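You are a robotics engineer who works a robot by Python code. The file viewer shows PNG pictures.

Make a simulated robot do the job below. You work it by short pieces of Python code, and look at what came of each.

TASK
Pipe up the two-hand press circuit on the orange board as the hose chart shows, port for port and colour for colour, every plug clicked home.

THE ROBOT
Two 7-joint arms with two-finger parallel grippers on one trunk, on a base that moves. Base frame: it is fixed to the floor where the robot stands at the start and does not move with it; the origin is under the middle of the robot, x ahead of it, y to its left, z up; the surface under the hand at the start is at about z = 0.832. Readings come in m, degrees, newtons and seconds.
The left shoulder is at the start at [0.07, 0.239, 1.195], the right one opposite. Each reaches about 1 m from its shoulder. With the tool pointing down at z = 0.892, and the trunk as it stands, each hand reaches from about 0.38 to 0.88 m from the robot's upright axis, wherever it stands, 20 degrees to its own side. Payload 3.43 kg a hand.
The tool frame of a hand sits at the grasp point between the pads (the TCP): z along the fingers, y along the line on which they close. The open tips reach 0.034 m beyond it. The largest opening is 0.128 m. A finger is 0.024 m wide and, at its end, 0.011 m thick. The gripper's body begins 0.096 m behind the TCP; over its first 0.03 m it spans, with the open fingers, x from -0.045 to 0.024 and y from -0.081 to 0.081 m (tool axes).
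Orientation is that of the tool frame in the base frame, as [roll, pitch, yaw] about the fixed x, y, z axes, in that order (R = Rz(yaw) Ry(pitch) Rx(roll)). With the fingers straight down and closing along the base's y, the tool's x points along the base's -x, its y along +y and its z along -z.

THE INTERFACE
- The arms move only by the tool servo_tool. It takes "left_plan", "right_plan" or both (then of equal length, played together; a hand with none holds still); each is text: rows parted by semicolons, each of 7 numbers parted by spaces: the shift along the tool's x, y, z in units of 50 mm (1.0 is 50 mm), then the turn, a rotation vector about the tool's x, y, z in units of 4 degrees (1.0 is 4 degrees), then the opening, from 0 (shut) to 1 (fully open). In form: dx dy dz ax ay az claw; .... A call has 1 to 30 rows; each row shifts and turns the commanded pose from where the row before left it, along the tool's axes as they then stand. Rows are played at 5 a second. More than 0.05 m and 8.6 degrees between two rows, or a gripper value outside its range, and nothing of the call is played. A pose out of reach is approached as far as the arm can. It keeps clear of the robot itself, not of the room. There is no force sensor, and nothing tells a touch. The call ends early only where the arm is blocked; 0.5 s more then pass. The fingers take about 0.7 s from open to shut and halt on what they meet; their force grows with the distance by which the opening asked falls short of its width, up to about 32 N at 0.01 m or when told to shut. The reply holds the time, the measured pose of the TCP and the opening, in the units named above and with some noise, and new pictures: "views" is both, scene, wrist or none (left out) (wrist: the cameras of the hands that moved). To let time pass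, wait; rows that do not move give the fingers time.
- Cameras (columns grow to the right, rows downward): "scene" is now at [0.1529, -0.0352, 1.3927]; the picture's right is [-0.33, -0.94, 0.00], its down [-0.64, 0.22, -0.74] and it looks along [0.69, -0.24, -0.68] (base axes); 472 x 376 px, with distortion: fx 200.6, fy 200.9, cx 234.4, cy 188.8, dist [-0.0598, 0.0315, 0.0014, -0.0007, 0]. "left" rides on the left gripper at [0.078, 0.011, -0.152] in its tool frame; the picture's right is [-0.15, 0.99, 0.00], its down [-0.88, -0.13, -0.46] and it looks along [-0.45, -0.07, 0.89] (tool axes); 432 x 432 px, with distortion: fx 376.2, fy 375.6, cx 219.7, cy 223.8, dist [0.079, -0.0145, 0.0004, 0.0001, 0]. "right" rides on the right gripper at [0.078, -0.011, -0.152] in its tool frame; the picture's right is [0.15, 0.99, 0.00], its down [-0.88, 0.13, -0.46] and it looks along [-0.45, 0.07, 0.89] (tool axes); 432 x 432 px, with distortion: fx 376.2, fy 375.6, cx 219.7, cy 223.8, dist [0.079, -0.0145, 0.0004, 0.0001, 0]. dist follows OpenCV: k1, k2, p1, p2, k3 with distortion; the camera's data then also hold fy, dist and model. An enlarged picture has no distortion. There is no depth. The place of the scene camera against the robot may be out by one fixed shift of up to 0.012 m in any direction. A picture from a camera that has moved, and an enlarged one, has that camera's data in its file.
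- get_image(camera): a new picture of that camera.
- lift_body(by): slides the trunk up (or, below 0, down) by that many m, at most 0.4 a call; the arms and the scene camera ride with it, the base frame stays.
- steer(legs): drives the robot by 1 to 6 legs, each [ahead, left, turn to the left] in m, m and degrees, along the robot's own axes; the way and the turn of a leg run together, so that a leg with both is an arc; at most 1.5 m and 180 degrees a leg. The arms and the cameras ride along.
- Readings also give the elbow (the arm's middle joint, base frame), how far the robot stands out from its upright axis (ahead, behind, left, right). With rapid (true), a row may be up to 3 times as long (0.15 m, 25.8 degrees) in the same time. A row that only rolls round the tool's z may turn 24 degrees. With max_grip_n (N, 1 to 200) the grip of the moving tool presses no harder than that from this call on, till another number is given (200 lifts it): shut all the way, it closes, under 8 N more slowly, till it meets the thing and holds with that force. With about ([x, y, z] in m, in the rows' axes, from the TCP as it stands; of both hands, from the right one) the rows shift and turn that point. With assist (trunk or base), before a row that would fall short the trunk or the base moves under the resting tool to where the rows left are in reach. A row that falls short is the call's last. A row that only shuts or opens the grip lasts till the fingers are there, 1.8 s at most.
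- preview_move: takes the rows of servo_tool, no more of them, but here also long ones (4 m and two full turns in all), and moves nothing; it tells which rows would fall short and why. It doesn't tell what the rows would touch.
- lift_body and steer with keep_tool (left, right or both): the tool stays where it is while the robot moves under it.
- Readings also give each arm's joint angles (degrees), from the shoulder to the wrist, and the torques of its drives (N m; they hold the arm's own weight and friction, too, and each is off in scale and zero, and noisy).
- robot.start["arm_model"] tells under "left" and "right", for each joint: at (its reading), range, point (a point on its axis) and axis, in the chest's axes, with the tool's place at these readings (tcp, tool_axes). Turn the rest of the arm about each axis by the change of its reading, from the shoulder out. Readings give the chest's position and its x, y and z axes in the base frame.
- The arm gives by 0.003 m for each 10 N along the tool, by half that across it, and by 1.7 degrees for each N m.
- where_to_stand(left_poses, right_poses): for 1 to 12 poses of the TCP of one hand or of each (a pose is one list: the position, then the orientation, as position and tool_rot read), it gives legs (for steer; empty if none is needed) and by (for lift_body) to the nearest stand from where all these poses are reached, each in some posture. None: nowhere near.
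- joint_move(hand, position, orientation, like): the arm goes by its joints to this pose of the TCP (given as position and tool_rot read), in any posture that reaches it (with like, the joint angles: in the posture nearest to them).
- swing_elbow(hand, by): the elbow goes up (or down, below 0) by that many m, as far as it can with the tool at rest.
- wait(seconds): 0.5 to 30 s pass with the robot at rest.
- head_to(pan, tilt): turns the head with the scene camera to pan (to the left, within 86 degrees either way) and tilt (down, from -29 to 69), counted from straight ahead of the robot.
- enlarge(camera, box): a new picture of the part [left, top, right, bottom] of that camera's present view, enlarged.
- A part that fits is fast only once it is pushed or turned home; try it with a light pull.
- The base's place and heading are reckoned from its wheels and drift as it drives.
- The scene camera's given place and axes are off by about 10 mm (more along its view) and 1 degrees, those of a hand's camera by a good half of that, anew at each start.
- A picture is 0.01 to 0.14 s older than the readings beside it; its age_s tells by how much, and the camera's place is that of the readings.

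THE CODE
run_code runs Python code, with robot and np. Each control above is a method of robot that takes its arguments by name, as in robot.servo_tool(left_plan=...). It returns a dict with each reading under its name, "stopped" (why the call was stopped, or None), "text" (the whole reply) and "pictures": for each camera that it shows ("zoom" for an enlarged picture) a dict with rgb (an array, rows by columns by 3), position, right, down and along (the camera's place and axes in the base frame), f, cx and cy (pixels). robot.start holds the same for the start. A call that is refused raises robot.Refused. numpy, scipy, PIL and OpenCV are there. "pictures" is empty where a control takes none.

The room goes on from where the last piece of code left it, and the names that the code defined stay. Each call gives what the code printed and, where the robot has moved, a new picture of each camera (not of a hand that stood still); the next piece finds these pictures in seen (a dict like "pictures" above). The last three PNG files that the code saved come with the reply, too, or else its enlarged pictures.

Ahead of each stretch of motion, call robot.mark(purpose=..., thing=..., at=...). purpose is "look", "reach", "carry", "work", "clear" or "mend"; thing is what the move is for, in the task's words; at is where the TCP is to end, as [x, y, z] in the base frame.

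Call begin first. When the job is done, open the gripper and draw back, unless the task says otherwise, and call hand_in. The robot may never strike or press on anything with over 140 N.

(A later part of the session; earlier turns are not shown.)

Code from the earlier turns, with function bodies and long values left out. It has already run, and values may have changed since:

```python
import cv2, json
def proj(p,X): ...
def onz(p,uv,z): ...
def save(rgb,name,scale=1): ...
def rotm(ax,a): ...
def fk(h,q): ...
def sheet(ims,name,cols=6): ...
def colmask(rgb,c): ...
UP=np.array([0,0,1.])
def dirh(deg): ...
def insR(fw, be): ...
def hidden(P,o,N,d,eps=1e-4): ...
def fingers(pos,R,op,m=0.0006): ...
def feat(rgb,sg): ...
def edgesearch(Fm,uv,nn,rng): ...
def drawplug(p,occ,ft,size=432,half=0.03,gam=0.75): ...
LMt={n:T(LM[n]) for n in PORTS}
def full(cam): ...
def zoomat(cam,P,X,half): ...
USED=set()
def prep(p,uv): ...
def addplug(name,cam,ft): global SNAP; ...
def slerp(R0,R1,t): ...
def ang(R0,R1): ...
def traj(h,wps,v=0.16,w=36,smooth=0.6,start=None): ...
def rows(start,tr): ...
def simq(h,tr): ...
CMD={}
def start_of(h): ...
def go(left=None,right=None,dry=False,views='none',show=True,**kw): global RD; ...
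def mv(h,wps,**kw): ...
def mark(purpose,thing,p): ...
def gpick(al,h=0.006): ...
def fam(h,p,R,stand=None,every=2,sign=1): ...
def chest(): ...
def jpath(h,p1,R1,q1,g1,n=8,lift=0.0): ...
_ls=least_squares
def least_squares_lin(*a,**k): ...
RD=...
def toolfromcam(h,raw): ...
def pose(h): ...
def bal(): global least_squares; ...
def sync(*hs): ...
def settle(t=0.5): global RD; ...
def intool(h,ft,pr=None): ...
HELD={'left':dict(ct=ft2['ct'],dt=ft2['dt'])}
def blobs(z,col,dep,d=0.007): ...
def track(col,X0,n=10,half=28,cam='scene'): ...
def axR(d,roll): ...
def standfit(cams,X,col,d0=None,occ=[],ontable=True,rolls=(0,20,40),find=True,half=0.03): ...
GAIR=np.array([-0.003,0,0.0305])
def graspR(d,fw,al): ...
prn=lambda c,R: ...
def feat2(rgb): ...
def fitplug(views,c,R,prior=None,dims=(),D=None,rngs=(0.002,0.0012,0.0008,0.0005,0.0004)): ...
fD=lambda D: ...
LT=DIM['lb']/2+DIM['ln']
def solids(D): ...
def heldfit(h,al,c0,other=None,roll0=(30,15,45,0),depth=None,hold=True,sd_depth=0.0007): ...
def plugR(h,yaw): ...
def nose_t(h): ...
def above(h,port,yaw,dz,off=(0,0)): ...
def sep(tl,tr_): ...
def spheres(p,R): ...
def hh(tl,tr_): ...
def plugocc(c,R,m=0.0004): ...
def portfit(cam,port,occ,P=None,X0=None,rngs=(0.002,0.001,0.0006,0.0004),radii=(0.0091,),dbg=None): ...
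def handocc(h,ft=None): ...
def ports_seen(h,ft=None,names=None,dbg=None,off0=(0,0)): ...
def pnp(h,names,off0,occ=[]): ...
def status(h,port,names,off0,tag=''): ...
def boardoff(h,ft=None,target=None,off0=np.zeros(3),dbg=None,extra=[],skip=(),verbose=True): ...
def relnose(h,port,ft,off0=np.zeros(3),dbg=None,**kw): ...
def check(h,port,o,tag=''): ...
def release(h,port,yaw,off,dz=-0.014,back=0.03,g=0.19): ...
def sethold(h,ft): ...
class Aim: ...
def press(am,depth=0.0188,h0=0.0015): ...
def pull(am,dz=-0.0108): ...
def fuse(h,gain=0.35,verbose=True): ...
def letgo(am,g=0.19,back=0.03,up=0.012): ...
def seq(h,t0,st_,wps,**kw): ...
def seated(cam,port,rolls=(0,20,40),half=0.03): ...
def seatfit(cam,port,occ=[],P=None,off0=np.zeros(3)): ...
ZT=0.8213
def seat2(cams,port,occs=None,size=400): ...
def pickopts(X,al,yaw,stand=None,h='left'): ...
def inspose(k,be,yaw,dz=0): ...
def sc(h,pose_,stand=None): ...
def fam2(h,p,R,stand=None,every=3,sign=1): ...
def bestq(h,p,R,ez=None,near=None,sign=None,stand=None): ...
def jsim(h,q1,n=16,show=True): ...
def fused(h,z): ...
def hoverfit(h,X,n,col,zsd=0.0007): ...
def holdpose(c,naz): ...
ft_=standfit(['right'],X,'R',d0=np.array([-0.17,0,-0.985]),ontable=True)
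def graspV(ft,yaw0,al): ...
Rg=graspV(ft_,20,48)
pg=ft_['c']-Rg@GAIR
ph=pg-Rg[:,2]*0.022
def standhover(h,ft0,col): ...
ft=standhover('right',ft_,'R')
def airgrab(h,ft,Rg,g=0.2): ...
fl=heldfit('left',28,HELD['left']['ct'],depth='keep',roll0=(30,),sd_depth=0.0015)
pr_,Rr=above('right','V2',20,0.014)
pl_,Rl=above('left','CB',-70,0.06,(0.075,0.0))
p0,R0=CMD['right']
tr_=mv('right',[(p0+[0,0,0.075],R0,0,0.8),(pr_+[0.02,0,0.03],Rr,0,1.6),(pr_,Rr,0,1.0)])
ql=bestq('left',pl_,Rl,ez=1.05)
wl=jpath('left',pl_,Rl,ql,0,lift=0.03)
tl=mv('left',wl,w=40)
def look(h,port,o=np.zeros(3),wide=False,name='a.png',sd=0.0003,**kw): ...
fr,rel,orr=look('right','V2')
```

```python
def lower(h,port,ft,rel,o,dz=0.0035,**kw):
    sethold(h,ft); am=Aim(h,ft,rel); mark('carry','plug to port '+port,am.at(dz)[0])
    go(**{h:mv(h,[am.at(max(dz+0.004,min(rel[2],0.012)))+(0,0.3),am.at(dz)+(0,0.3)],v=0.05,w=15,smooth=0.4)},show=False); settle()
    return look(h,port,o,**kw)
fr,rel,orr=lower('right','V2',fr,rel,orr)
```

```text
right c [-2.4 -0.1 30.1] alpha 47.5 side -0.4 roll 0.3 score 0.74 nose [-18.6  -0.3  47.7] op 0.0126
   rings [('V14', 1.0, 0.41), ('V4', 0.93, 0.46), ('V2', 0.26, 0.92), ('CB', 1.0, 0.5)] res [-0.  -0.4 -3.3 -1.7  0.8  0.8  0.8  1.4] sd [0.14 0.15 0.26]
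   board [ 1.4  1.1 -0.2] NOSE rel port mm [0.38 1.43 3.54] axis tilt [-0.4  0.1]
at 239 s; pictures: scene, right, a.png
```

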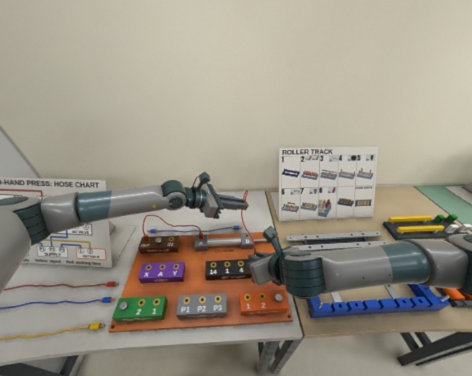

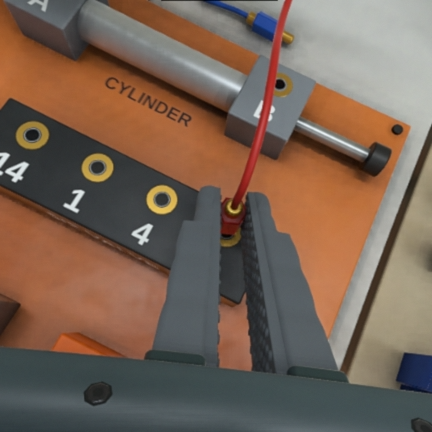

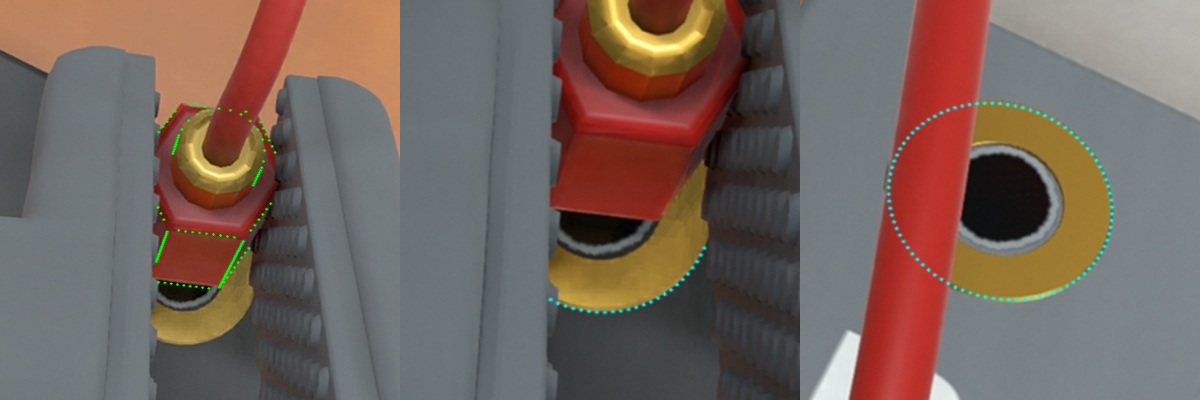

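```python
def portfit(cam,port,occ,P=None,X0=None,rngs=(0.002,0.001,0.0006,0.0004),radii=(0.00900,),dbg=None):
    P=P or full(cam); X=np.array(LMt[port] if X0 is None else X0,float); dep=(X-P['position'])@P['along']
    z=zoomat(cam,P,X,max(36 if cam!='scene' else 32,P['f']*0.016/dep)); ppm=z['f']/dep
    f_=cv2.GaussianBlur(z['rgb'].astype(np.float32),(0,0),1.2); Fm=f_/150*0.6 if port not in ('R1','R2','OUT','IN') else np.dstack([f_/150*0.6,feat(z['rgb'],1.2)[...,:3]*0.8])
    th=np.arange(180)*2*np.pi/180; E=np.c_[np.cos(th),np.sin(th),0*th]; r=r0=radii[0]
    for rg in rngs:
        vis=np.ones(len(E),bool)
        for N,d in occ:
            for s in (-1,0,1): vis&=~hidden(X+E*(r+s*rg*0.7),z['position'],N,d,0)
        if vis.sum()<12: return None
        e_=E[vis]; uv=proj(z,X+e_*r); t=proj(z,X+e_*r+np.cross(UP,e_)*1e-4)-uv; t/=np.linalg.norm(t,axis=1)[:,None]; nn=np.c_[-t[:,1],t[:,0]]
        off,g=edgesearch(Fm,uv,nn,max(2.5,rg*ppm)); tg=uv+nn*off[:,None]; w=np.sqrt(np.clip(g/0.03,0,1)); sg=max(0.6,ppm*rg/3); sr=0.0002 if vis.mean()>0.6 else 0.00002
        def res(x):
            e=((proj(z,X+np.r_[x[:2],0]+e_*(r+x[2]))-tg)*nn).sum(1)/sg; return np.r_[0.5*w*e/np.sqrt(1+e*e/2.5),x[:2]/0.003,(r+x[2]-r0)/sr]
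        s=_ls(res,np.zeros(3),x_scale=1e-4); X=X+np.r_[s.x[:2],0]; r+=s.x[2]
    q=e_*r; e=((proj(z,X+q)-tg)*nn).sum(1)/sg; sd=np.sqrt(np.diag(np.linalg.inv(s.jac.T@s.jac)))[:2]
    if dbg is not None:
        u=proj(z,X); k=150/(ppm*0.016); M=np.array([[k,0,150-u[0]*k],[0,k,150-u[1]*k]]); im=cv2.warpAffine(z['rgb'],M,(300,300),flags=cv2.INTER_CUBIC)
        for a in proj(z,X+q[::2])*k+M[:,2]: cv2.circle(im,(int(a[0]*16),int(a[1]*16)),12,(0,255,255),-1,cv2.LINE_AA,4)
        dbg.append(im)
    return dict(X=X,off=(X-LMt[port])[:2],vis=vis.mean(),inl=float((w*w*np.exp(-e*e/2)).mean()),sd=sd,r=r)
dbg=[]; o,ob=boardoff('right',fr,'V2',orr,dbg); print(o,{k:((v['off']*1000).round(2),round(v['r']*1000,2)) for k,v in ob.items()})
rel,orr=relnose('right','V2',fr,orr); sheet(dbg,'a.png',5)
```

```text
rings [('V14', 1.0, 0.84), ('V1', 1.0, 0.94), ('V4', 0.92, 0.99), ('V2', 0.26, 0.93), ('CB', 1.0, 0.71)] res [-0.8 -0.1 -0.7 -1.1  0.  -0.4  1.5  1.4  1.4  1.5] sd [0.12 0.14 0.28]
[ 0.0016  0.0013 -0.0005] {'V14': (array([1.64, 1.11]), np.float64(9.23)), 'V1': (array([1.63, 1.28]), np.float64(9.1)), 'V4': (array([1.55, 1.27]), np.float64(9.09)), 'V2': (array([1.22, 0.98]), np.float64(9.0)), 'CB': (array([1.26, 1.11]), np.float64(9.3))}
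   rings [('V14', 1.0, 0.84), ('V1', 1.0, 0.94), ('V4', 0.92, 0.99), ('V2', 0.26, 0.93), ('CB', 1.0, 0.72)] res [-0.8 -0.1 -0.7 -1.1  0.  -0.4  1.5  1.4  1.3  1.5] sd [0.12 0.14 0.28]
   board [ 1.6  1.3 -0.5] NOSE rel port mm [0.11 1.29 3.85] axis tilt [-0.4  0.1]
at 239 s; pictures: a.png
```

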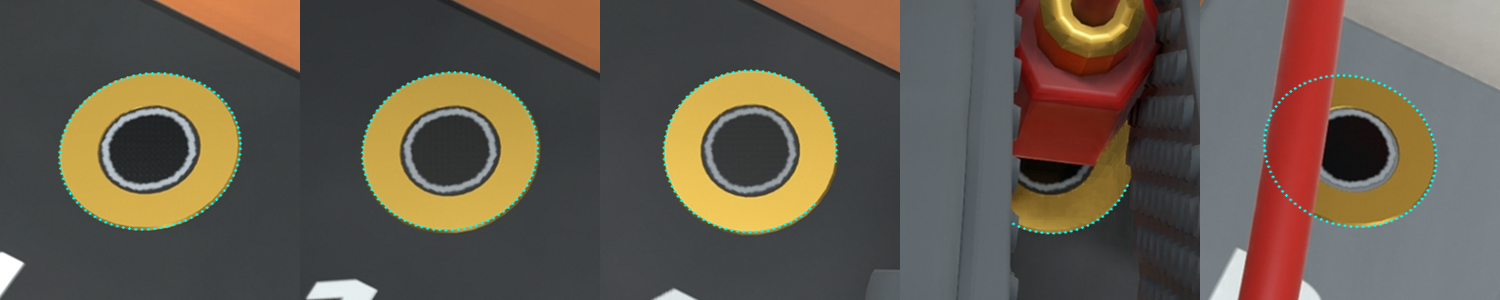

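```python
portfit.__defaults__=(None,None,(0.002,0.001,0.0006,0.0004),(0.0091,),None)
def home(h,port,ft,rel,o,depth=0.0188,**kw):
    sethold(h,ft); am=Aim(h,ft,rel,upright=np.degrees(np.linalg.norm(ft['R'][:2,2]))>1.5)
    press(am,depth); f1,r1,o=look(h,port,o,name='a.png',**kw); ok=r1[2]<-0.0112
    if ok:
        sethold(h,f1); pull(am,-0.0112); f2,r2,o=look(h,port,o,name='b.png',**kw); ok=r2[2]<-0.0112
    print('HOME' if ok else 'NOT HOME'); return am,o,ok
am,orr,ok=home('right','V2',fr,rel,orr)
```

```text
right c [-2.1  0.1 30.1] alpha 48.2 side 0.2 roll 59.8 score 0.73 nose [-18.1   0.2  48. ] op 0.0126
   rings [('V14', 1.0, 0.84), ('V1', 1.0, 0.93), ('V4', 1.0, 0.99), ('V2', 0.21, 0.91), ('CB', 1.0, 0.73)] res [ 0.1  0.4 -0.1 -0.3 -0.2  0.   0.9  1.  -0.1 -0.4] sd [0.09 0.08 0.17]
   board [-0.2  0.5 -0.5] NOSE rel port mm [  0.59  -0.05 -14.13] axis tilt [ 0.5 -0.2]
right c [-2.2  0.1 30.1] alpha 48.0 side 0.1 roll 59.7 score 0.74 nose [-18.2   0.1  47.9] op 0.0126
   rings [('V14', 1.0, 0.84), ('V1', 1.0, 0.93), ('V4', 1.0, 0.99), ('V2', 0.21, 0.91), ('CB', 1.0, 0.75)] res [ 1.   0.2 -0.  -0.3 -0.7  0.7  0.1  1.3 -0.2 -1.7] sd [0.11 0.11 0.2 ]
   board [ 0.1 -0.1 -0.9] NOSE rel port mm [  0.5   -0.13 -12.56] axis tilt [-0.2 -0.2]
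HOME
at 244 s; pictures: scene, right, a.png, b.png
```

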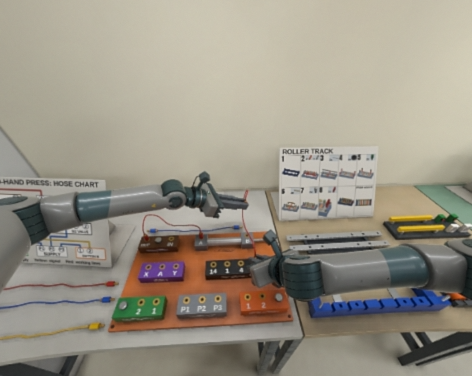

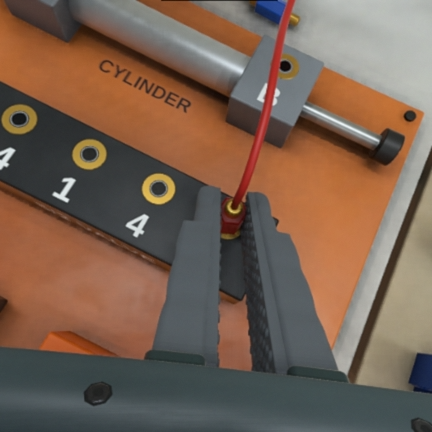

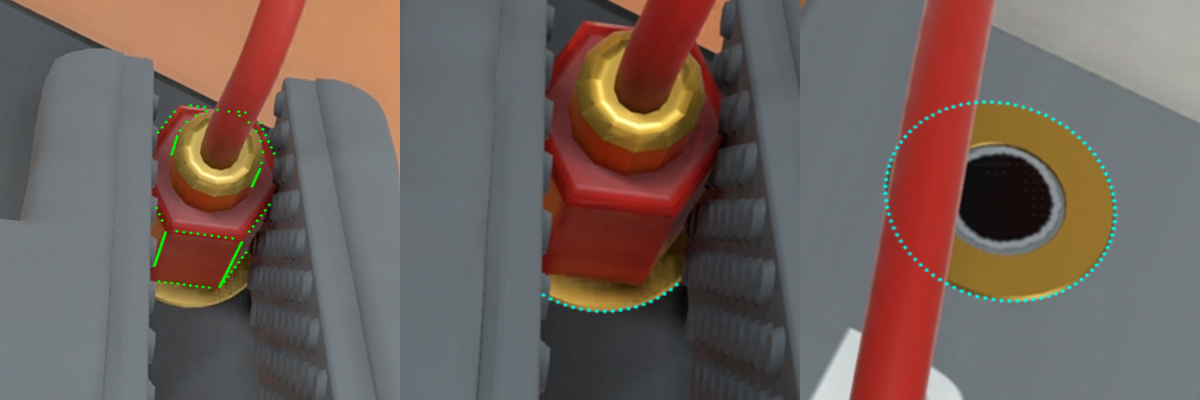

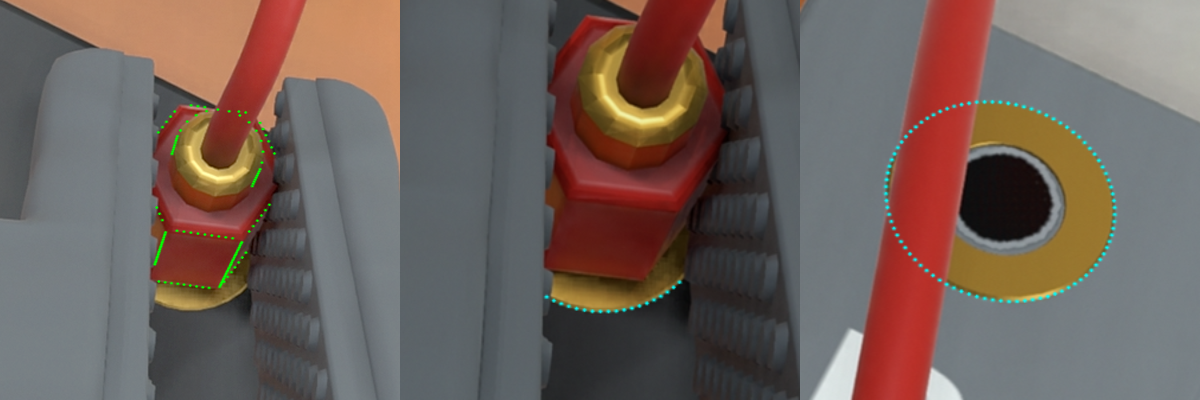

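```python
go(right=mv('right',[am.at(-0.0090,-0.0035)+(0,0.5)],smooth=0.2),show=False); settle()
f2,r2,orr=look('right','V2',orr)
```

```text
right c [-2.2  0.  30.1] alpha 48.0 side 0.0 roll 0.3 score 0.74 nose [-18.2   0.   47.8] op 0.0126
   rings [('V14', 1.0, 0.84), ('V1', 1.0, 0.94), ('V4', 1.0, 1.0), ('V2', 0.22, 0.93), ('CB', 1.0, 0.74)] res [-0.   0.1 -0.3 -0.9 -0.4 -0.2  0.8  0.9  0.5  0.5] sd [0.09 0.09 0.18]
   board [ 0.2  0.  -1.9] NOSE rel port mm [  0.23  -0.07 -11.34] axis tilt [-0.1 -0. ]
at 245 s; pictures: scene, a.png
```

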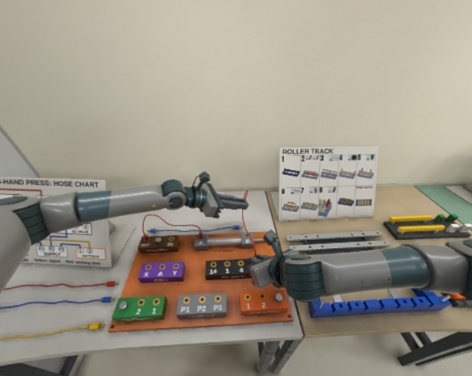

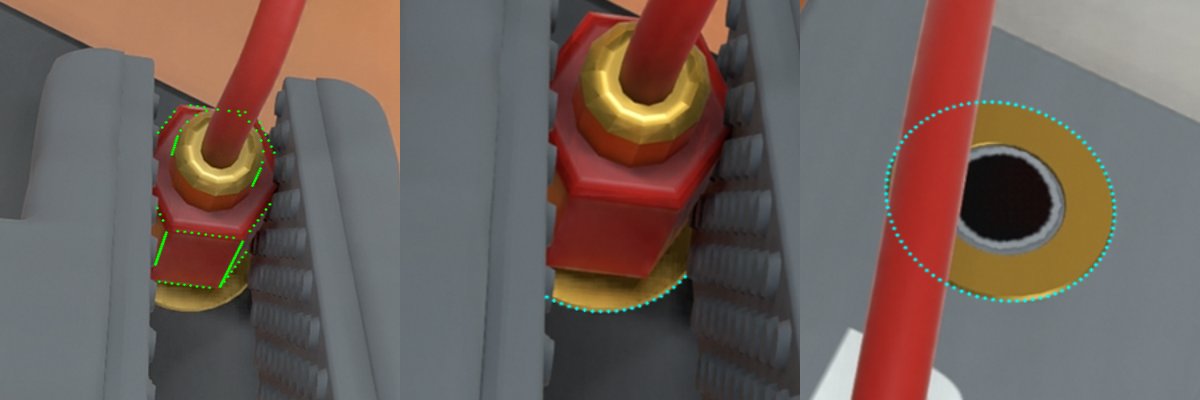

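```python
for dz,lag in ((-0.0125,0),(-0.0160,0.003)):
    go(right=mv('right',[am.at(dz,lag)+(0,0.5)],smooth=0.2),show=False); settle()
    f2,r2,orr=look('right','V2',orr)
```

```text
right c [-2.2  0.  30.1] alpha 48.0 side 0.0 roll 0.3 score 0.75 nose [-18.2   0.   47.9] op 0.0126
   rings [('V14', 1.0, 0.83), ('V1', 1.0, 0.94), ('V4', 1.0, 1.0), ('V2', 0.22, 0.93), ('CB', 1.0, 0.74)] res [ 0.2  0.3 -0.4 -1.  -0.3  0.1  1.   1.3  0.2  0. ] sd [0.09 0.08 0.17]
   board [ 0.1 -0.5 -0.6] NOSE rel port mm [  0.3   -0.09 -11.36] axis tilt [0.3 0.1]
right c [-2.2  0.  30.1] alpha 48.0 side -0.0 roll 0.5 score 0.74 nose [-18.2   0.   47.9] op 0.0126
   rings [('V14', 1.0, 0.84), ('V1', 1.0, 0.94), ('V4', 1.0, 0.99), ('V2', 0.22, 0.93), ('CB', 1.0, 0.75)] res [ 0.2  0.1 -0.5 -0.9 -0.4  0.1  0.8  1.1  0.4  0.2] sd [0.09 0.08 0.17]
   board [ 0.  -0.5 -0.6] NOSE rel port mm [  0.32  -0.06 -11.4 ] axis tilt [0.2 0.1]
at 248 s; pictures: scene, a.png
```

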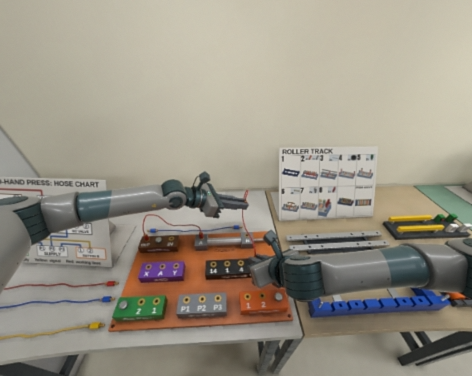

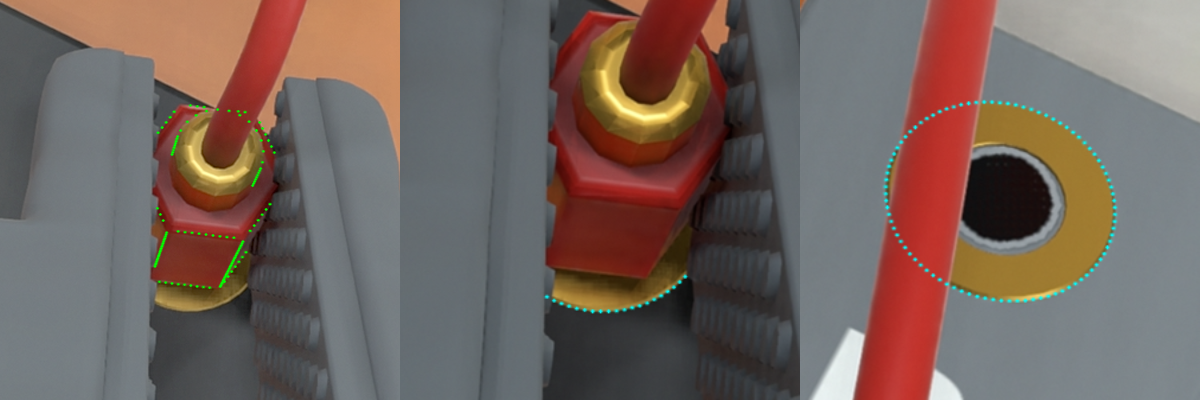

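```python
def torq(h,n=4):
    ts=[RD[h+'_joint torques']]
    for i in range(n-1): settle(); ts.append(RD[h+'_joint torques'])
    return np.mean(ts,0)
def jac(h):
    C,c=chest(); x,R,P,A=fk(h,RD[h+'_joint angles']); x=x+R@nose_t(h); return (np.cross(A,x-P)@C.T)
print('dTorque per N (u,v,z):\n',jac('right').T)
print('now',torq('right'))
for dz in (-0.0185,-0.021,-0.023):
    go(right=mv('right',[am.at(dz,-dz-0.0135)+(0,0.6)],smooth=0.2),show=False); settle()
    f2,r2,orr=look('right','V2',orr,sd=0.0003); print('CMD',dz,torq('right'))
```

```text
dTorque per N (u,v,z):
 [[ 0.3956  0.1037  0.3091 -0.3605 -0.2191  0.0507 -0.0063]
 [-0.0895 -0.6137  0.1107  0.2812 -0.0134 -0.277   0.017 ]
 [ 0.454  -0.0986  0.4215  0.1801 -0.1699 -0.0371 -0.0001]]
now [21.145   3.545   7.0575  1.895  -0.6125  0.39    0.1625]
right c [-2.2  0.1 30.1] alpha 48.0 side 0.0 roll 59.7 score 0.74 nose [-18.2   0.1  47.9] op 0.0126
   rings [('V14', 1.0, 0.83), ('V1', 1.0, 0.93), ('V4', 1.0, 0.99), ('V2', 0.22, 0.89), ('CB', 1.0, 0.76)] res [-0.  -0.3 -0.5 -0.7 -0.5  0.3  0.5  1.2  1.1  0.3] sd [0.1  0.1  0.21]
   board [-0.1  0.8 -1.4] NOSE rel port mm [  0.48  -0.1  -12.88] axis tilt [0.3 0. ]
CMD -0.0185 [20.1775  2.5775  6.6525  1.7675 -0.485   0.1175  0.2275]
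right c [-2.1  0.1 30.1] alpha 48.1 side 0.1 roll 60.0 score 0.74 nose [-18.1   0.1  47.9] op 0.0126
   rings [('V14', 1.0, 0.83), ('V1', 1.0, 0.93), ('V4', 1.0, 0.99), ('V2', 0.22, 0.91), ('CB', 1.0, 0.75)] res [-0.7 -0.2 -0.6 -0.9 -0.  -0.2  1.5  1.3  1.1  1.1] sd [0.11 0.11 0.23]
   board [0.1 0.8 0.4] NOSE rel port mm [  0.47  -0.02 -14.05] axis tilt [ 0.4 -0. ]
CMD -0.021 [19.905   3.3425  6.055   0.5825 -0.4325  0.1675  0.165 ]
right c [-2.1  0.1 30.1] alpha 48.0 side 0.0 roll 59.7 score 0.74 nose [-18.2   0.1  47.9] op 0.0126
   rings [('V14', 1.0, 0.83), ('V1', 1.0, 0.93), ('V4', 1.0, 0.99), ('V2', 0.21, 0.9), ('CB', 1.0, 0.76)] res [ 0.8  1.2  0.  -0.2 -0.3 -0.1  0.7  0.8 -0.8 -1.1] sd [0.11 0.1  0.24]
   board [ 0.5 -0.5  0.1] NOSE rel port mm [  0.68   0.02 -14.17] axis tilt [ 0.7 -0.1]
CMD -0.023 [17.13    3.37    4.075  -0.1775  0.33    0.2575  0.1875]
at 258 s; pictures: scene, a.png
```

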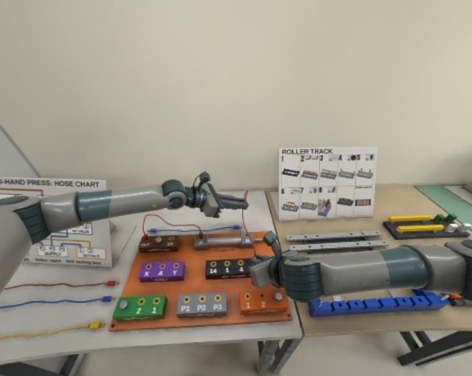

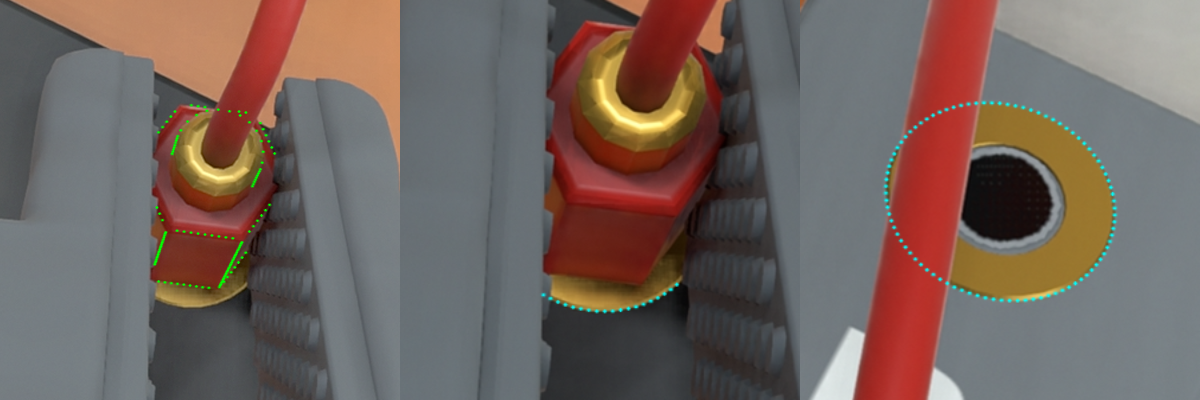

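```python
for dz,lag in ((-0.0112,-0.002),(-0.009,-0.0035)):
    go(right=mv('right',[am.at(dz,lag)+(0,0.7)],smooth=0.2),show=False); settle()
    f2,r2,orr=look('right','V2',orr); print('CMD',dz,torq('right'))
```

```text
right c [-2.2  0.1 30.1] alpha 47.8 side -0.0 roll 59.8 score 0.73 nose [-18.2   0.1  47.8] op 0.0126
   rings [('V14', 1.0, 0.84), ('V1', 1.0, 0.93), ('V4', 1.0, 0.99), ('V2', 0.22, 0.88), ('CB', 1.0, 0.77)] res [ 1.2  1.   0.2 -0.3 -0.6  0.2  0.2  1.1 -0.7 -1.7] sd [0.12 0.11 0.23]
   board [-0.1  0.3  0.2] NOSE rel port mm [  0.5   -0.09 -13.08] axis tilt [-0.2 -0.2]
CMD -0.0112 [24.8575  2.45   10.7675  5.88   -1.7875 -0.0175  0.1575]
right c [-2.2  0.  30.1] alpha 47.8 side -0.1 roll 0.7 score 0.74 nose [-18.3  -0.   47.8] op 0.0126
   rings [('V14', 1.0, 0.86), ('V1', 1.0, 0.93), ('V4', 1.0, 0.99), ('V2', 0.22, 0.93), ('CB', 1.0, 0.76)] res [ 0.4  1.6 -0.2 -0.6  0.  -0.3  0.9  0.7 -0.5 -0.3] sd [0.1  0.09 0.21]
   board [ 1.7  0.5 -0.6] NOSE rel port mm [  0.32   0.02 -10.35] axis tilt [-0.3 -0.1]
CMD -0.009 [25.1475  3.74   10.5475  4.3125 -1.915   0.3775  0.1375]
at 265 s; pictures: scene, right, a.png
```

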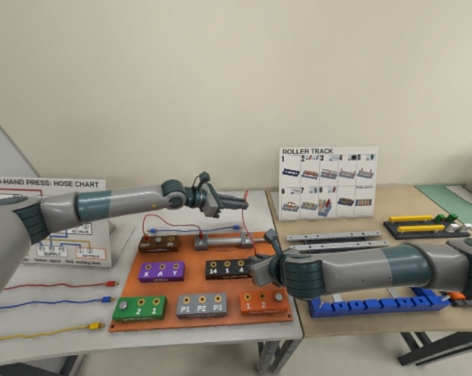

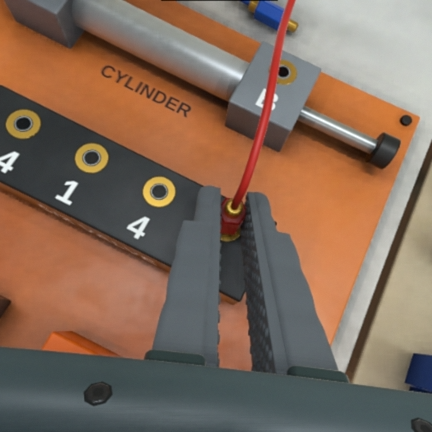

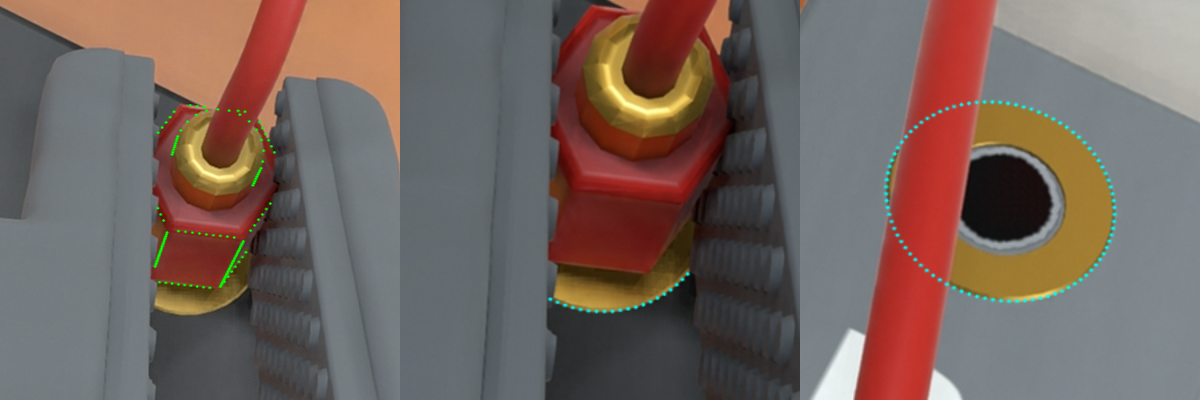

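```python
import io,contextlib
def quiet(fn,*a,**k):
    with contextlib.redirect_stdout(io.StringIO()): return fn(*a,**k)
def step(am,port,o,dz,lag,t=0.6,n=4):
    h=am.h; go(**{h:mv(h,[am.at(dz,lag)+(0,t)],smooth=0.2)},show=False); settle()
    f2,r2,o=quiet(look,h,port,o); tq=torq(h,n)
    print('cmd %.1f nose'%(dz*1000),(r2*1000).round(2),'tilt',np.degrees(f2['R'][:2,2]).round(1),'in hand',(f2['ct']*1000).round(1),'al %.1f'%f2['al'],'tq',tq.round(1),RD['stopped']); return o,r2
for dz in (-0.023,-0.027,-0.031): orr,r2=step(am,'V2',orr,dz,0.7*(-dz-0.0135),1.0 if dz==-0.023 else 0.6)
for dz,lag in ((-0.0112,-0.002),(-0.009,-0.0035)): orr,r2=step(am,'V2',orr,dz,lag,0.9)
```

```text
cmd -23.0 nose [  0.63  -0.08 -14.17] tilt [ 0.4 -0. ] in hand [-2.1  0.1 30.1] al 47.9 tq [17.9  1.9  4.7  0.1  0.1 -0.2  0.2] None
cmd -27.0 nose [  0.57  -0.02 -14.19] tilt [ 0.3 -0.2] in hand [-2.2  0.1 30.1] al 47.5 tq [15.1  1.4  2.5 -1.5  0.9 -0.4  0.2] None
cmd -31.0 nose [  0.58  -0.07 -14.29] tilt [-0.1 -0.3] in hand [-2.2  0.1 30. ] al 46.5 tq [11.8  3.  -0.3 -3.2  2.1  0.1  0.2] None
cmd -11.2 nose [  0.19   0.08 -12.79] tilt [-1.5 -0.7] in hand [-2.3  0.  30. ] al 46.4 tq [24.2  0.3 10.9  6.6 -1.7 -0.6  0.2] None
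cmd -9.0 nose [  0.39  -0.07 -11.01] tilt [-1.6 -0.6] in hand [-2.4  0.  30. ] al 46.4 tq [25.2  2.4 11.3  5.9 -1.8 -0.1  0.2] None
at 282 s; pictures: scene, right, a.png
```

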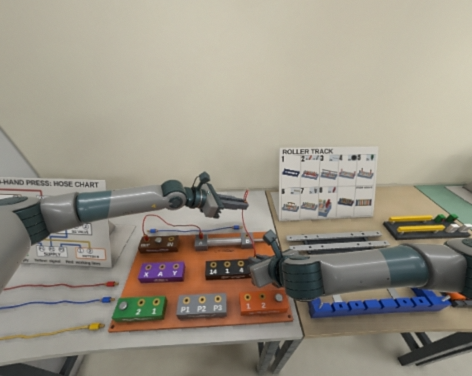

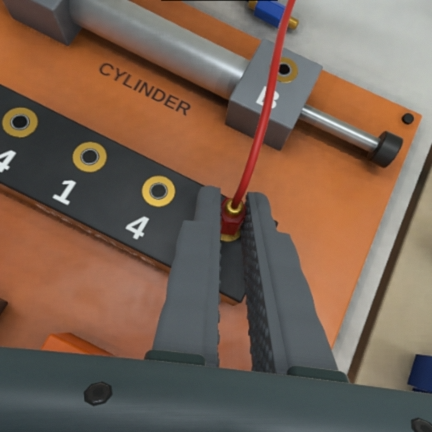

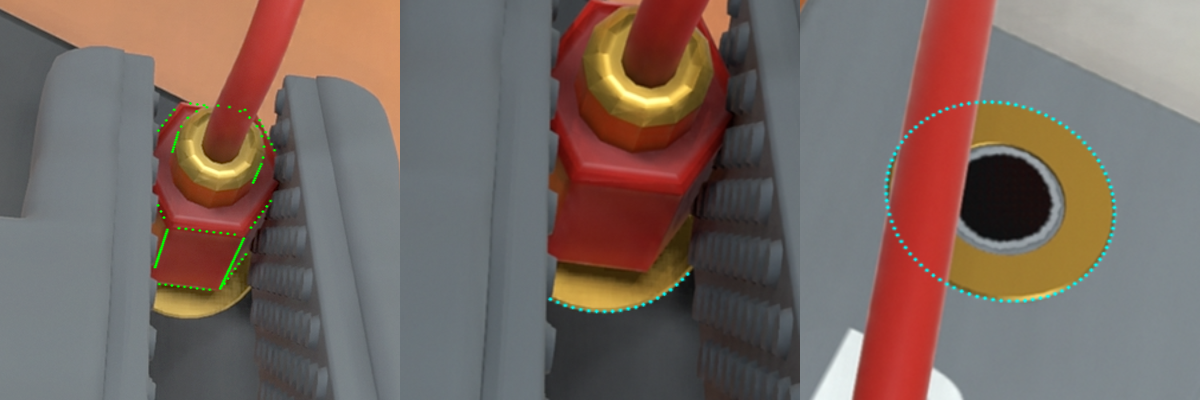

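```python
mark('mend','red plug in valve 2: lift clear',am.at(0.003)[0])
for dz in (-0.0065,-0.004,-0.0015,0.001,0.0035): orr,r2=step(am,'V2',orr,dz,-0.002 if dz<0 else 0,0.4,n=3)
```

```text
cmd -6.5 nose [ 0.19  0.01 -4.95] tilt [-1.2 -0.5] in hand [-2.4  0.  30. ] al 46.2 tq [20.3  3.   7.   4.9  0.   0.1  0.2] None
cmd -4.0 nose [ 0.05 -0.06 -3.96] tilt [-1.5 -0.5] in hand [-2.5  0.  30. ] al 46.1 tq [20.9  2.5  7.3  5.1 -0.1  0.   0.2] None
cmd -1.5 nose [-0.8  -0.17 -2.09] tilt [-1.6 -0.5] in hand [-2.4  0.  30. ] al 46.2 tq [22.   1.7  8.1  4.7 -0.5 -0.   0.2] None
cmd 1.0 nose [-1.23  0.59  1.02] tilt [-1.8 -0.5] in hand [-2.5 -0.  29.9] al 46.0 tq [21.6  1.8  8.2  4.6 -0.6 -0.1  0.2] None
cmd 3.5 nose [0.06 0.58 2.7 ] tilt [-1.8 -0.4] in hand [-2.5 -0.  29.9] al 46.1 tq [21.6  1.6  8.4  4.3 -0.6 -0.1  0.2] None
at 295 s; pictures: scene, right, a.png
```

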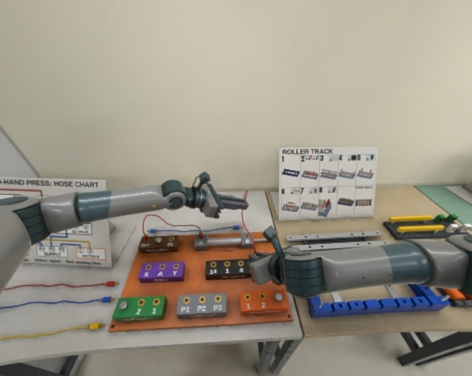

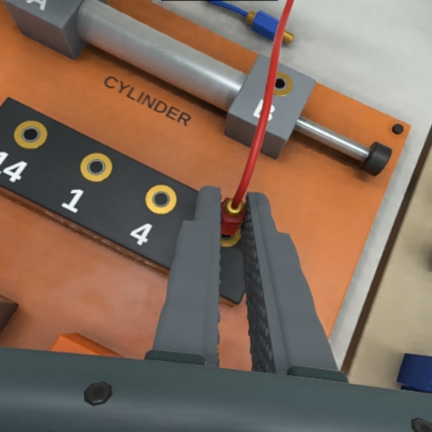

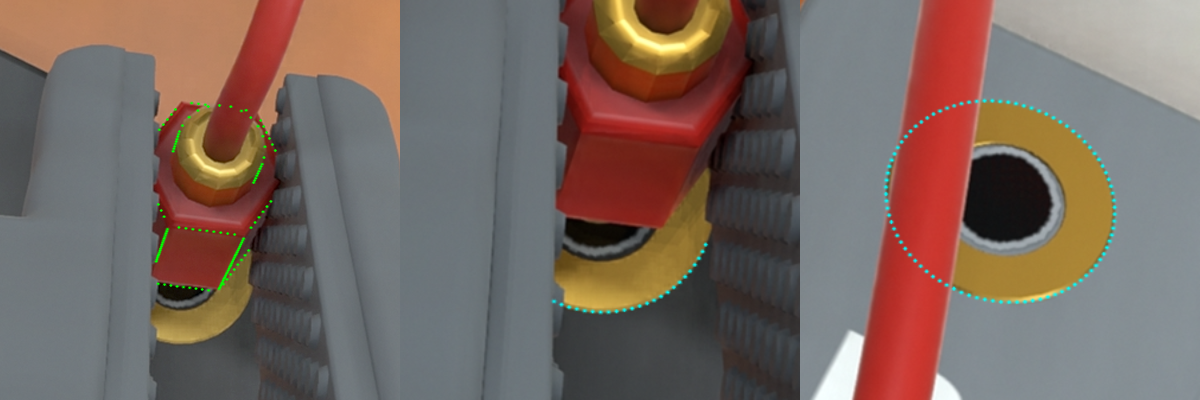

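```python
f2,r2,orr=quiet(look,'right','V2',orr); sethold('right',f2); am=Aim('right',f2,r2); print(r2)
mark('work','red plug into valve 2',am.at(-0.013)[0])
for dz in (-0.005,-0.009,-0.012,-0.015,-0.018,-0.021,-0.027): orr,r2=step(am,'V2',orr,dz,max(0,0.4*(-dz-0.007)),0.8 if dz==-0.005 else 0.4,n=3)
for dz,lag in ((-0.0135,0),(-0.0112,-0.001)): orr,r2=step(am,'V2',orr,dz,lag,0.7,n=3)
```

```text
[0.     0.0006 0.0026]
cmd -5.0 nose [ 0.37 -0.09 -3.97] tilt [ 0.6 -0.1] in hand [-2.5  0.  29.9] al 46.2 tq [20.8  1.3  7.5  4.4 -0.4 -0.2  0.2] None
cmd -9.0 nose [ 0.29 -0.03 -7.37] tilt [ 0.8 -0.2] in hand [-2.4  0.1 30. ] al 46.3 tq [20.2  1.4  6.8  4.5 -0.  -0.3  0.2] None
cmd -12.0 nose [ 0.42  0.02 -8.84] tilt [1.3 0.2] in hand [-2.4  0.  30. ] al 46.4 tq [18.1  4.5  4.7  2.9  0.7  0.5  0.1] None
cmd -15.0 nose [  0.39  -0.01 -10.07] tilt [1.2 0. ] in hand [-2.4  0.1 30. ] al 46.4 tq [16.9  3.5  3.7  2.   1.1  0.2  0.2] None
cmd -18.0 nose [  0.8   -0.11 -14.19] tilt [ 1.3 -0.1] in hand [-2.3  0.1 30. ] al 46.6 tq [17.8  2.2  4.6  3.2  0.6 -0.1  0.2] None
cmd -21.0 nose [  0.8   -0.06 -14.22] tilt [ 1.6 -0.1] in hand [-2.3  0.1 30. ] al 46.6 tq [15.5  2.7  2.7  1.8  1.5 -0.2  0.2] None
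cmd -27.0 nose [  0.8    0.04 -14.5 ] tilt [1.2 0.2] in hand [-2.3  0.1 30. ] al 46.4 tq [12.   3.9 -0.3 -0.7  2.5  0.2  0.2] None
cmd -13.5 nose [  0.62  -0.11 -14.15] tilt [ 0.1 -0.2] in hand [-2.3  0.1 30. ] al 46.4 tq [22.1  4.1  8.8  6.  -0.9  0.6  0.2] None
cmd -11.2 nose [  0.53  -0.1  -13.5 ] tilt [ 0.2 -0.3] in hand [-2.3  0.1 30. ] al 46.4 tq [23.9  2.2 10.   7.2 -1.4 -0.   0.2] None
at 318 s; pictures: scene, right, a.png
```

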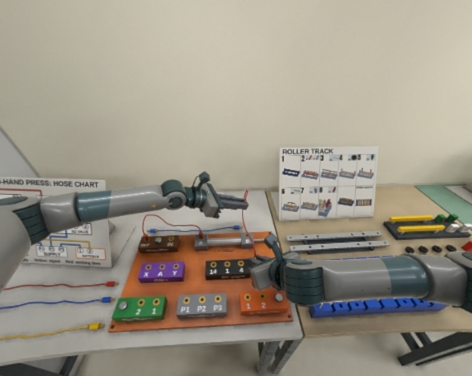

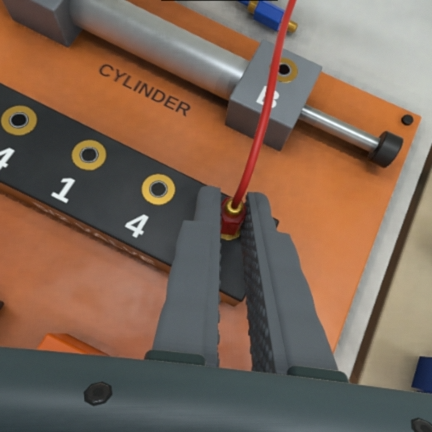

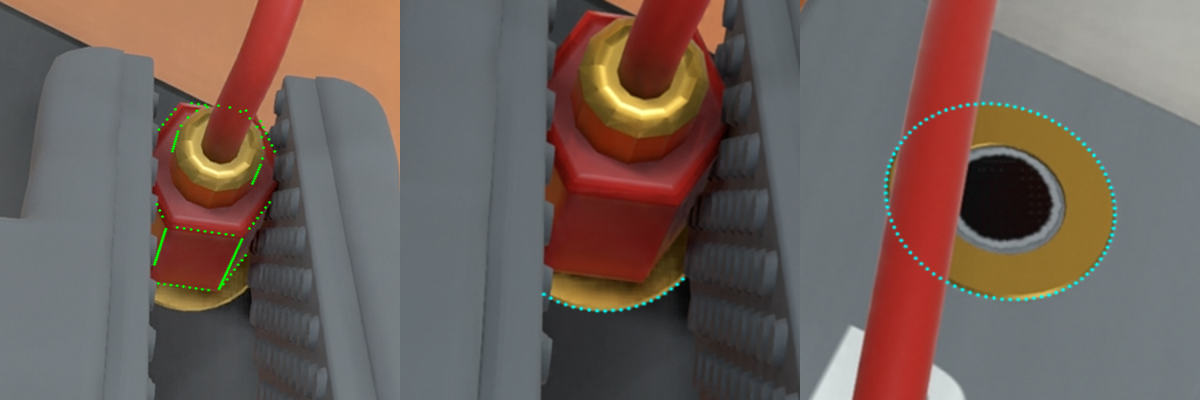

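```python
orr,r2=step(am,'V2',orr,-0.0205,0.004,0.7,n=1)
def letgo(am,dz=-0.0155,g=0.19,back=0.03,up=0.012,rise=0.07):
    p,R=am.at(dz); return [(p,R,0.0),(p,R,g),(p,R,g)],(p,R),[(p-am.fw*back+UP*up,R,g,0.5),(p-am.fw*(back+0.015)+UP*rise,R,g)]
t0,s0,wp=letgo(am)
Rw=insR(dirh(20),42); pw=np.array([0.585,-0.20,0.99])
tr_=seq('right',t0,s0,wp[:1]+[(pw,Rw,0.22)],smooth=0.4); hh(None,tr_); simq('right',tr_)
mark('clear','red plug in valve 2',pw)
go(right=tr_); settle(); USED.add('V2'); fuse('right',0.4)
sheet(seat2(['right','scene'],'V2') if False else [seated('right','V2')],'a.png',1)
H=HELD['left']; fts=[heldfit('left',H['al']+da,H['ct'],depth='keep',roll0=(30,15,45,0),sd_depth=0.0003) for da in (0,)]; fl=fts[0]; save(fl['ims'][0],'b.png')
```

```text
cmd -20.5 nose [  0.73  -0.06 -14.41] tilt [0.7 0. ] in hand [-2.3  0.1 30. ] al 46.4 tq [17.8  4.3  4.9  1.8  0.5  0.5  0.2] None
  hand-hand min 0.134 at 10; chart/wall [0.171 0.41 ] [0 0]
  sim right ok False clear 0.131 end q [69, 30, -88, 138, -148, 85, 73] elbow [ 0.43 -0.59  1.13]
  right at [ 0.5843 -0.1989  0.9903] err mm [-0.7  1.1  0.3] deg [ 0.12  0.12 -0.01] op 0.0278 q [71, 30, -89, 140, -148, 86, 75] elb [ 0.43 -0.59  1.14]
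  fuse right cam [-0.6  1.   0.1] read [ 1.3  0.4 -1.3] deg [ 0.11  0.11 -0.02]
left c [-1.5 -0.1 34.8] alpha 27.4 side 0.3 roll 31.1 score 0.73 nose [-22.7   0.   45.8] op 0.0145
at 323 s; pictures: scene, right, a.png, b.png
```

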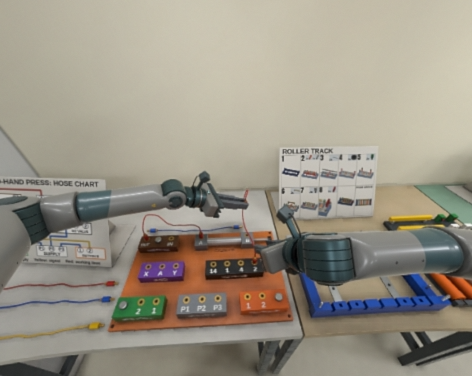

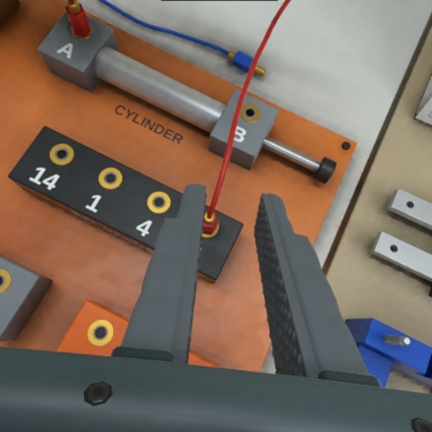

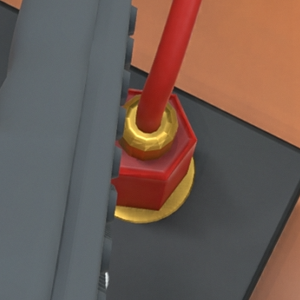

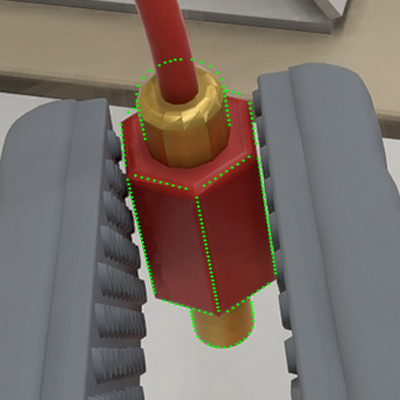

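```python
from skimage.morphology import skeletonize
```

```text
Traceback (most recent call last):
  File "code85", line 1, in <module>
    from skimage.morphology import skeletonize
ModuleNotFoundError: No module named 'skimage'
at 323 s; pictures: none, as the robot has not moved
```

```python
def hosevol(col,lo,hi,cams,res=0.002,need=None,tol=0.0028):
    g=np.stack(np.meshgrid(*[np.arange(a,b,res) for a,b in zip(lo,hi)],indexing='ij'),-1).reshape(-1,3); cnt=np.zeros(len(g),int)
    for cam in cams:
        P=full(cam)
        if cam=='scene': P=zoomat(cam,P,np.array([[x,y,z] for x in (lo[0],hi[0]) for y in (lo[1],hi[1]) for z in (lo[2],hi[2])]),4)
        dt=cv2.distanceTransform((~colmask(P['rgb'],col)).astype(np.uint8),cv2.DIST_L2,3); uv=proj(P,g); dep=(g-P['position'])@P['along']; H,Wd=dt.shape
        ok=(uv[:,0]>0)&(uv[:,0]<Wd-1)&(uv[:,1]>0)&(uv[:,1]<H-1); d=np.full(len(g),9.); d[ok]=dt[uv[ok,1].round().astype(int),uv[ok,0].round().astype(int)]*dep[ok]/P['f']; cnt+=d<tol-0.0018
    return g[cnt>=(need or len(cams))]
V=hosevol('R',(0.62,-0.28,0.825),(0.92,-0.1,1.06),['left','right','scene'],need=2)
V3=hosevol('R',(0.62,-0.28,0.825),(0.92,-0.1,1.06),['left','right','scene'],need=3,tol=0.0035)
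for u in np.arange(0.64,0.9,0.02):
    s=V3[abs(V3[:,0]-u)<0.004]
    if len(s): print('%.2f'%u,s.mean(0).round(3),s.std(0).round(3))
sheet([full('left')['rgb'],full('right')['rgb']],'a.png',2)
```

```text
0.70 [ 0.7   -0.16   0.921] [0.002 0.002 0.004]
0.72 [ 0.72  -0.156  0.915] [0.002 0.002 0.005]
0.74 [ 0.74  -0.154  0.912] [0.002 0.001 0.004]
0.76 [ 0.758 -0.153  0.91 ] [0.    0.001 0.002]
0.80 [ 0.8   -0.153  0.911] [0.002 0.001 0.003]
at 323 s; pictures: a.png
```

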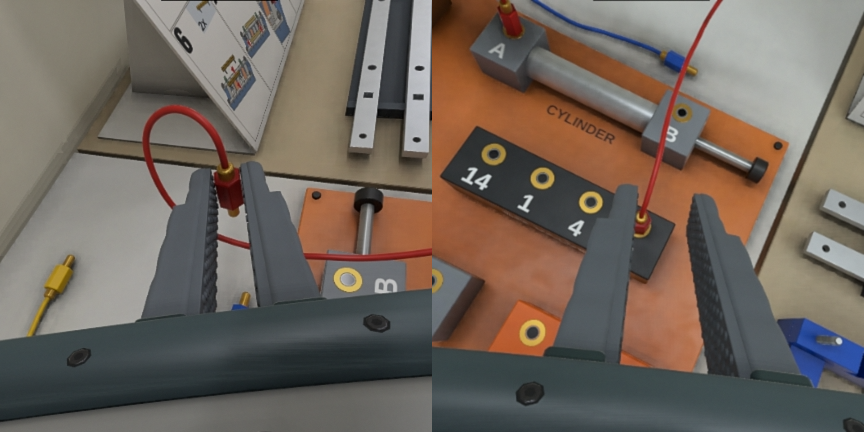

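```python
sethold('left',fl)
wp=[above('left','CB',-72,0.03,(0.05,0.04))+(0,),above('left','CB',-74,0.011,(0.008,0.036))+(0,0.7),above('left','CB',-74,0.010,(0,0))+(0,0.8)]
tl=mv('left',wp,v=0.08); hh(tl,None); go(left=tl+traj('left',[above('left','CB',-74,-0.018)+(0,)],start=wp[-1][:2]),dry=True)
mark('carry','red plug to cylinder B',wp[-1][0])
go(left=tl); settle(); fuse('left',0.4)
fl,rel,ol=look('left','CB')
save(zoomat('right',full('right'),LMt['CB']+[0,0,0.02],50)['rgb'],'b.png')
```

```text
hand-hand min 0.099 at 13; chart/wall [0.136 0.426] [5 0]
  sim left ok True clear 0.066 end q [55, 47, -84, 106, -115, 15, -3] elbow [0.54 0.37 1.09]
  preview 18 rows: every row is in reach
  left at [ 0.7195 -0.1355  0.917 ] err mm [-0.3 -0.2 -0.1] deg [ 0.19 -0.09  0.21] op 0.0145 q [55, 49, -80, 110, -119, 20, 2] elb [0.54 0.38 1.09]
  fuse left cam [-0.5 -0.3 -0.1] read [-0.3  1.5 -0.3] deg [ 0.19 -0.09  0.2 ]
left c [-1.5 -0.1 34.8] alpha 27.1 side 0.3 roll 31.5 score 0.61 nose [-22.8   0.   45.7] op 0.0145
   rings [('CB', 0.76, 0.91)] res [0. 0.] sd [0.51 1.34 2.  ]
   board [ 0.6 -0.3  0. ] NOSE rel port mm [-0.93  0.31  9.79] axis tilt [-0.   0.4]
at 327 s; pictures: scene, left, a.png, b.png
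```

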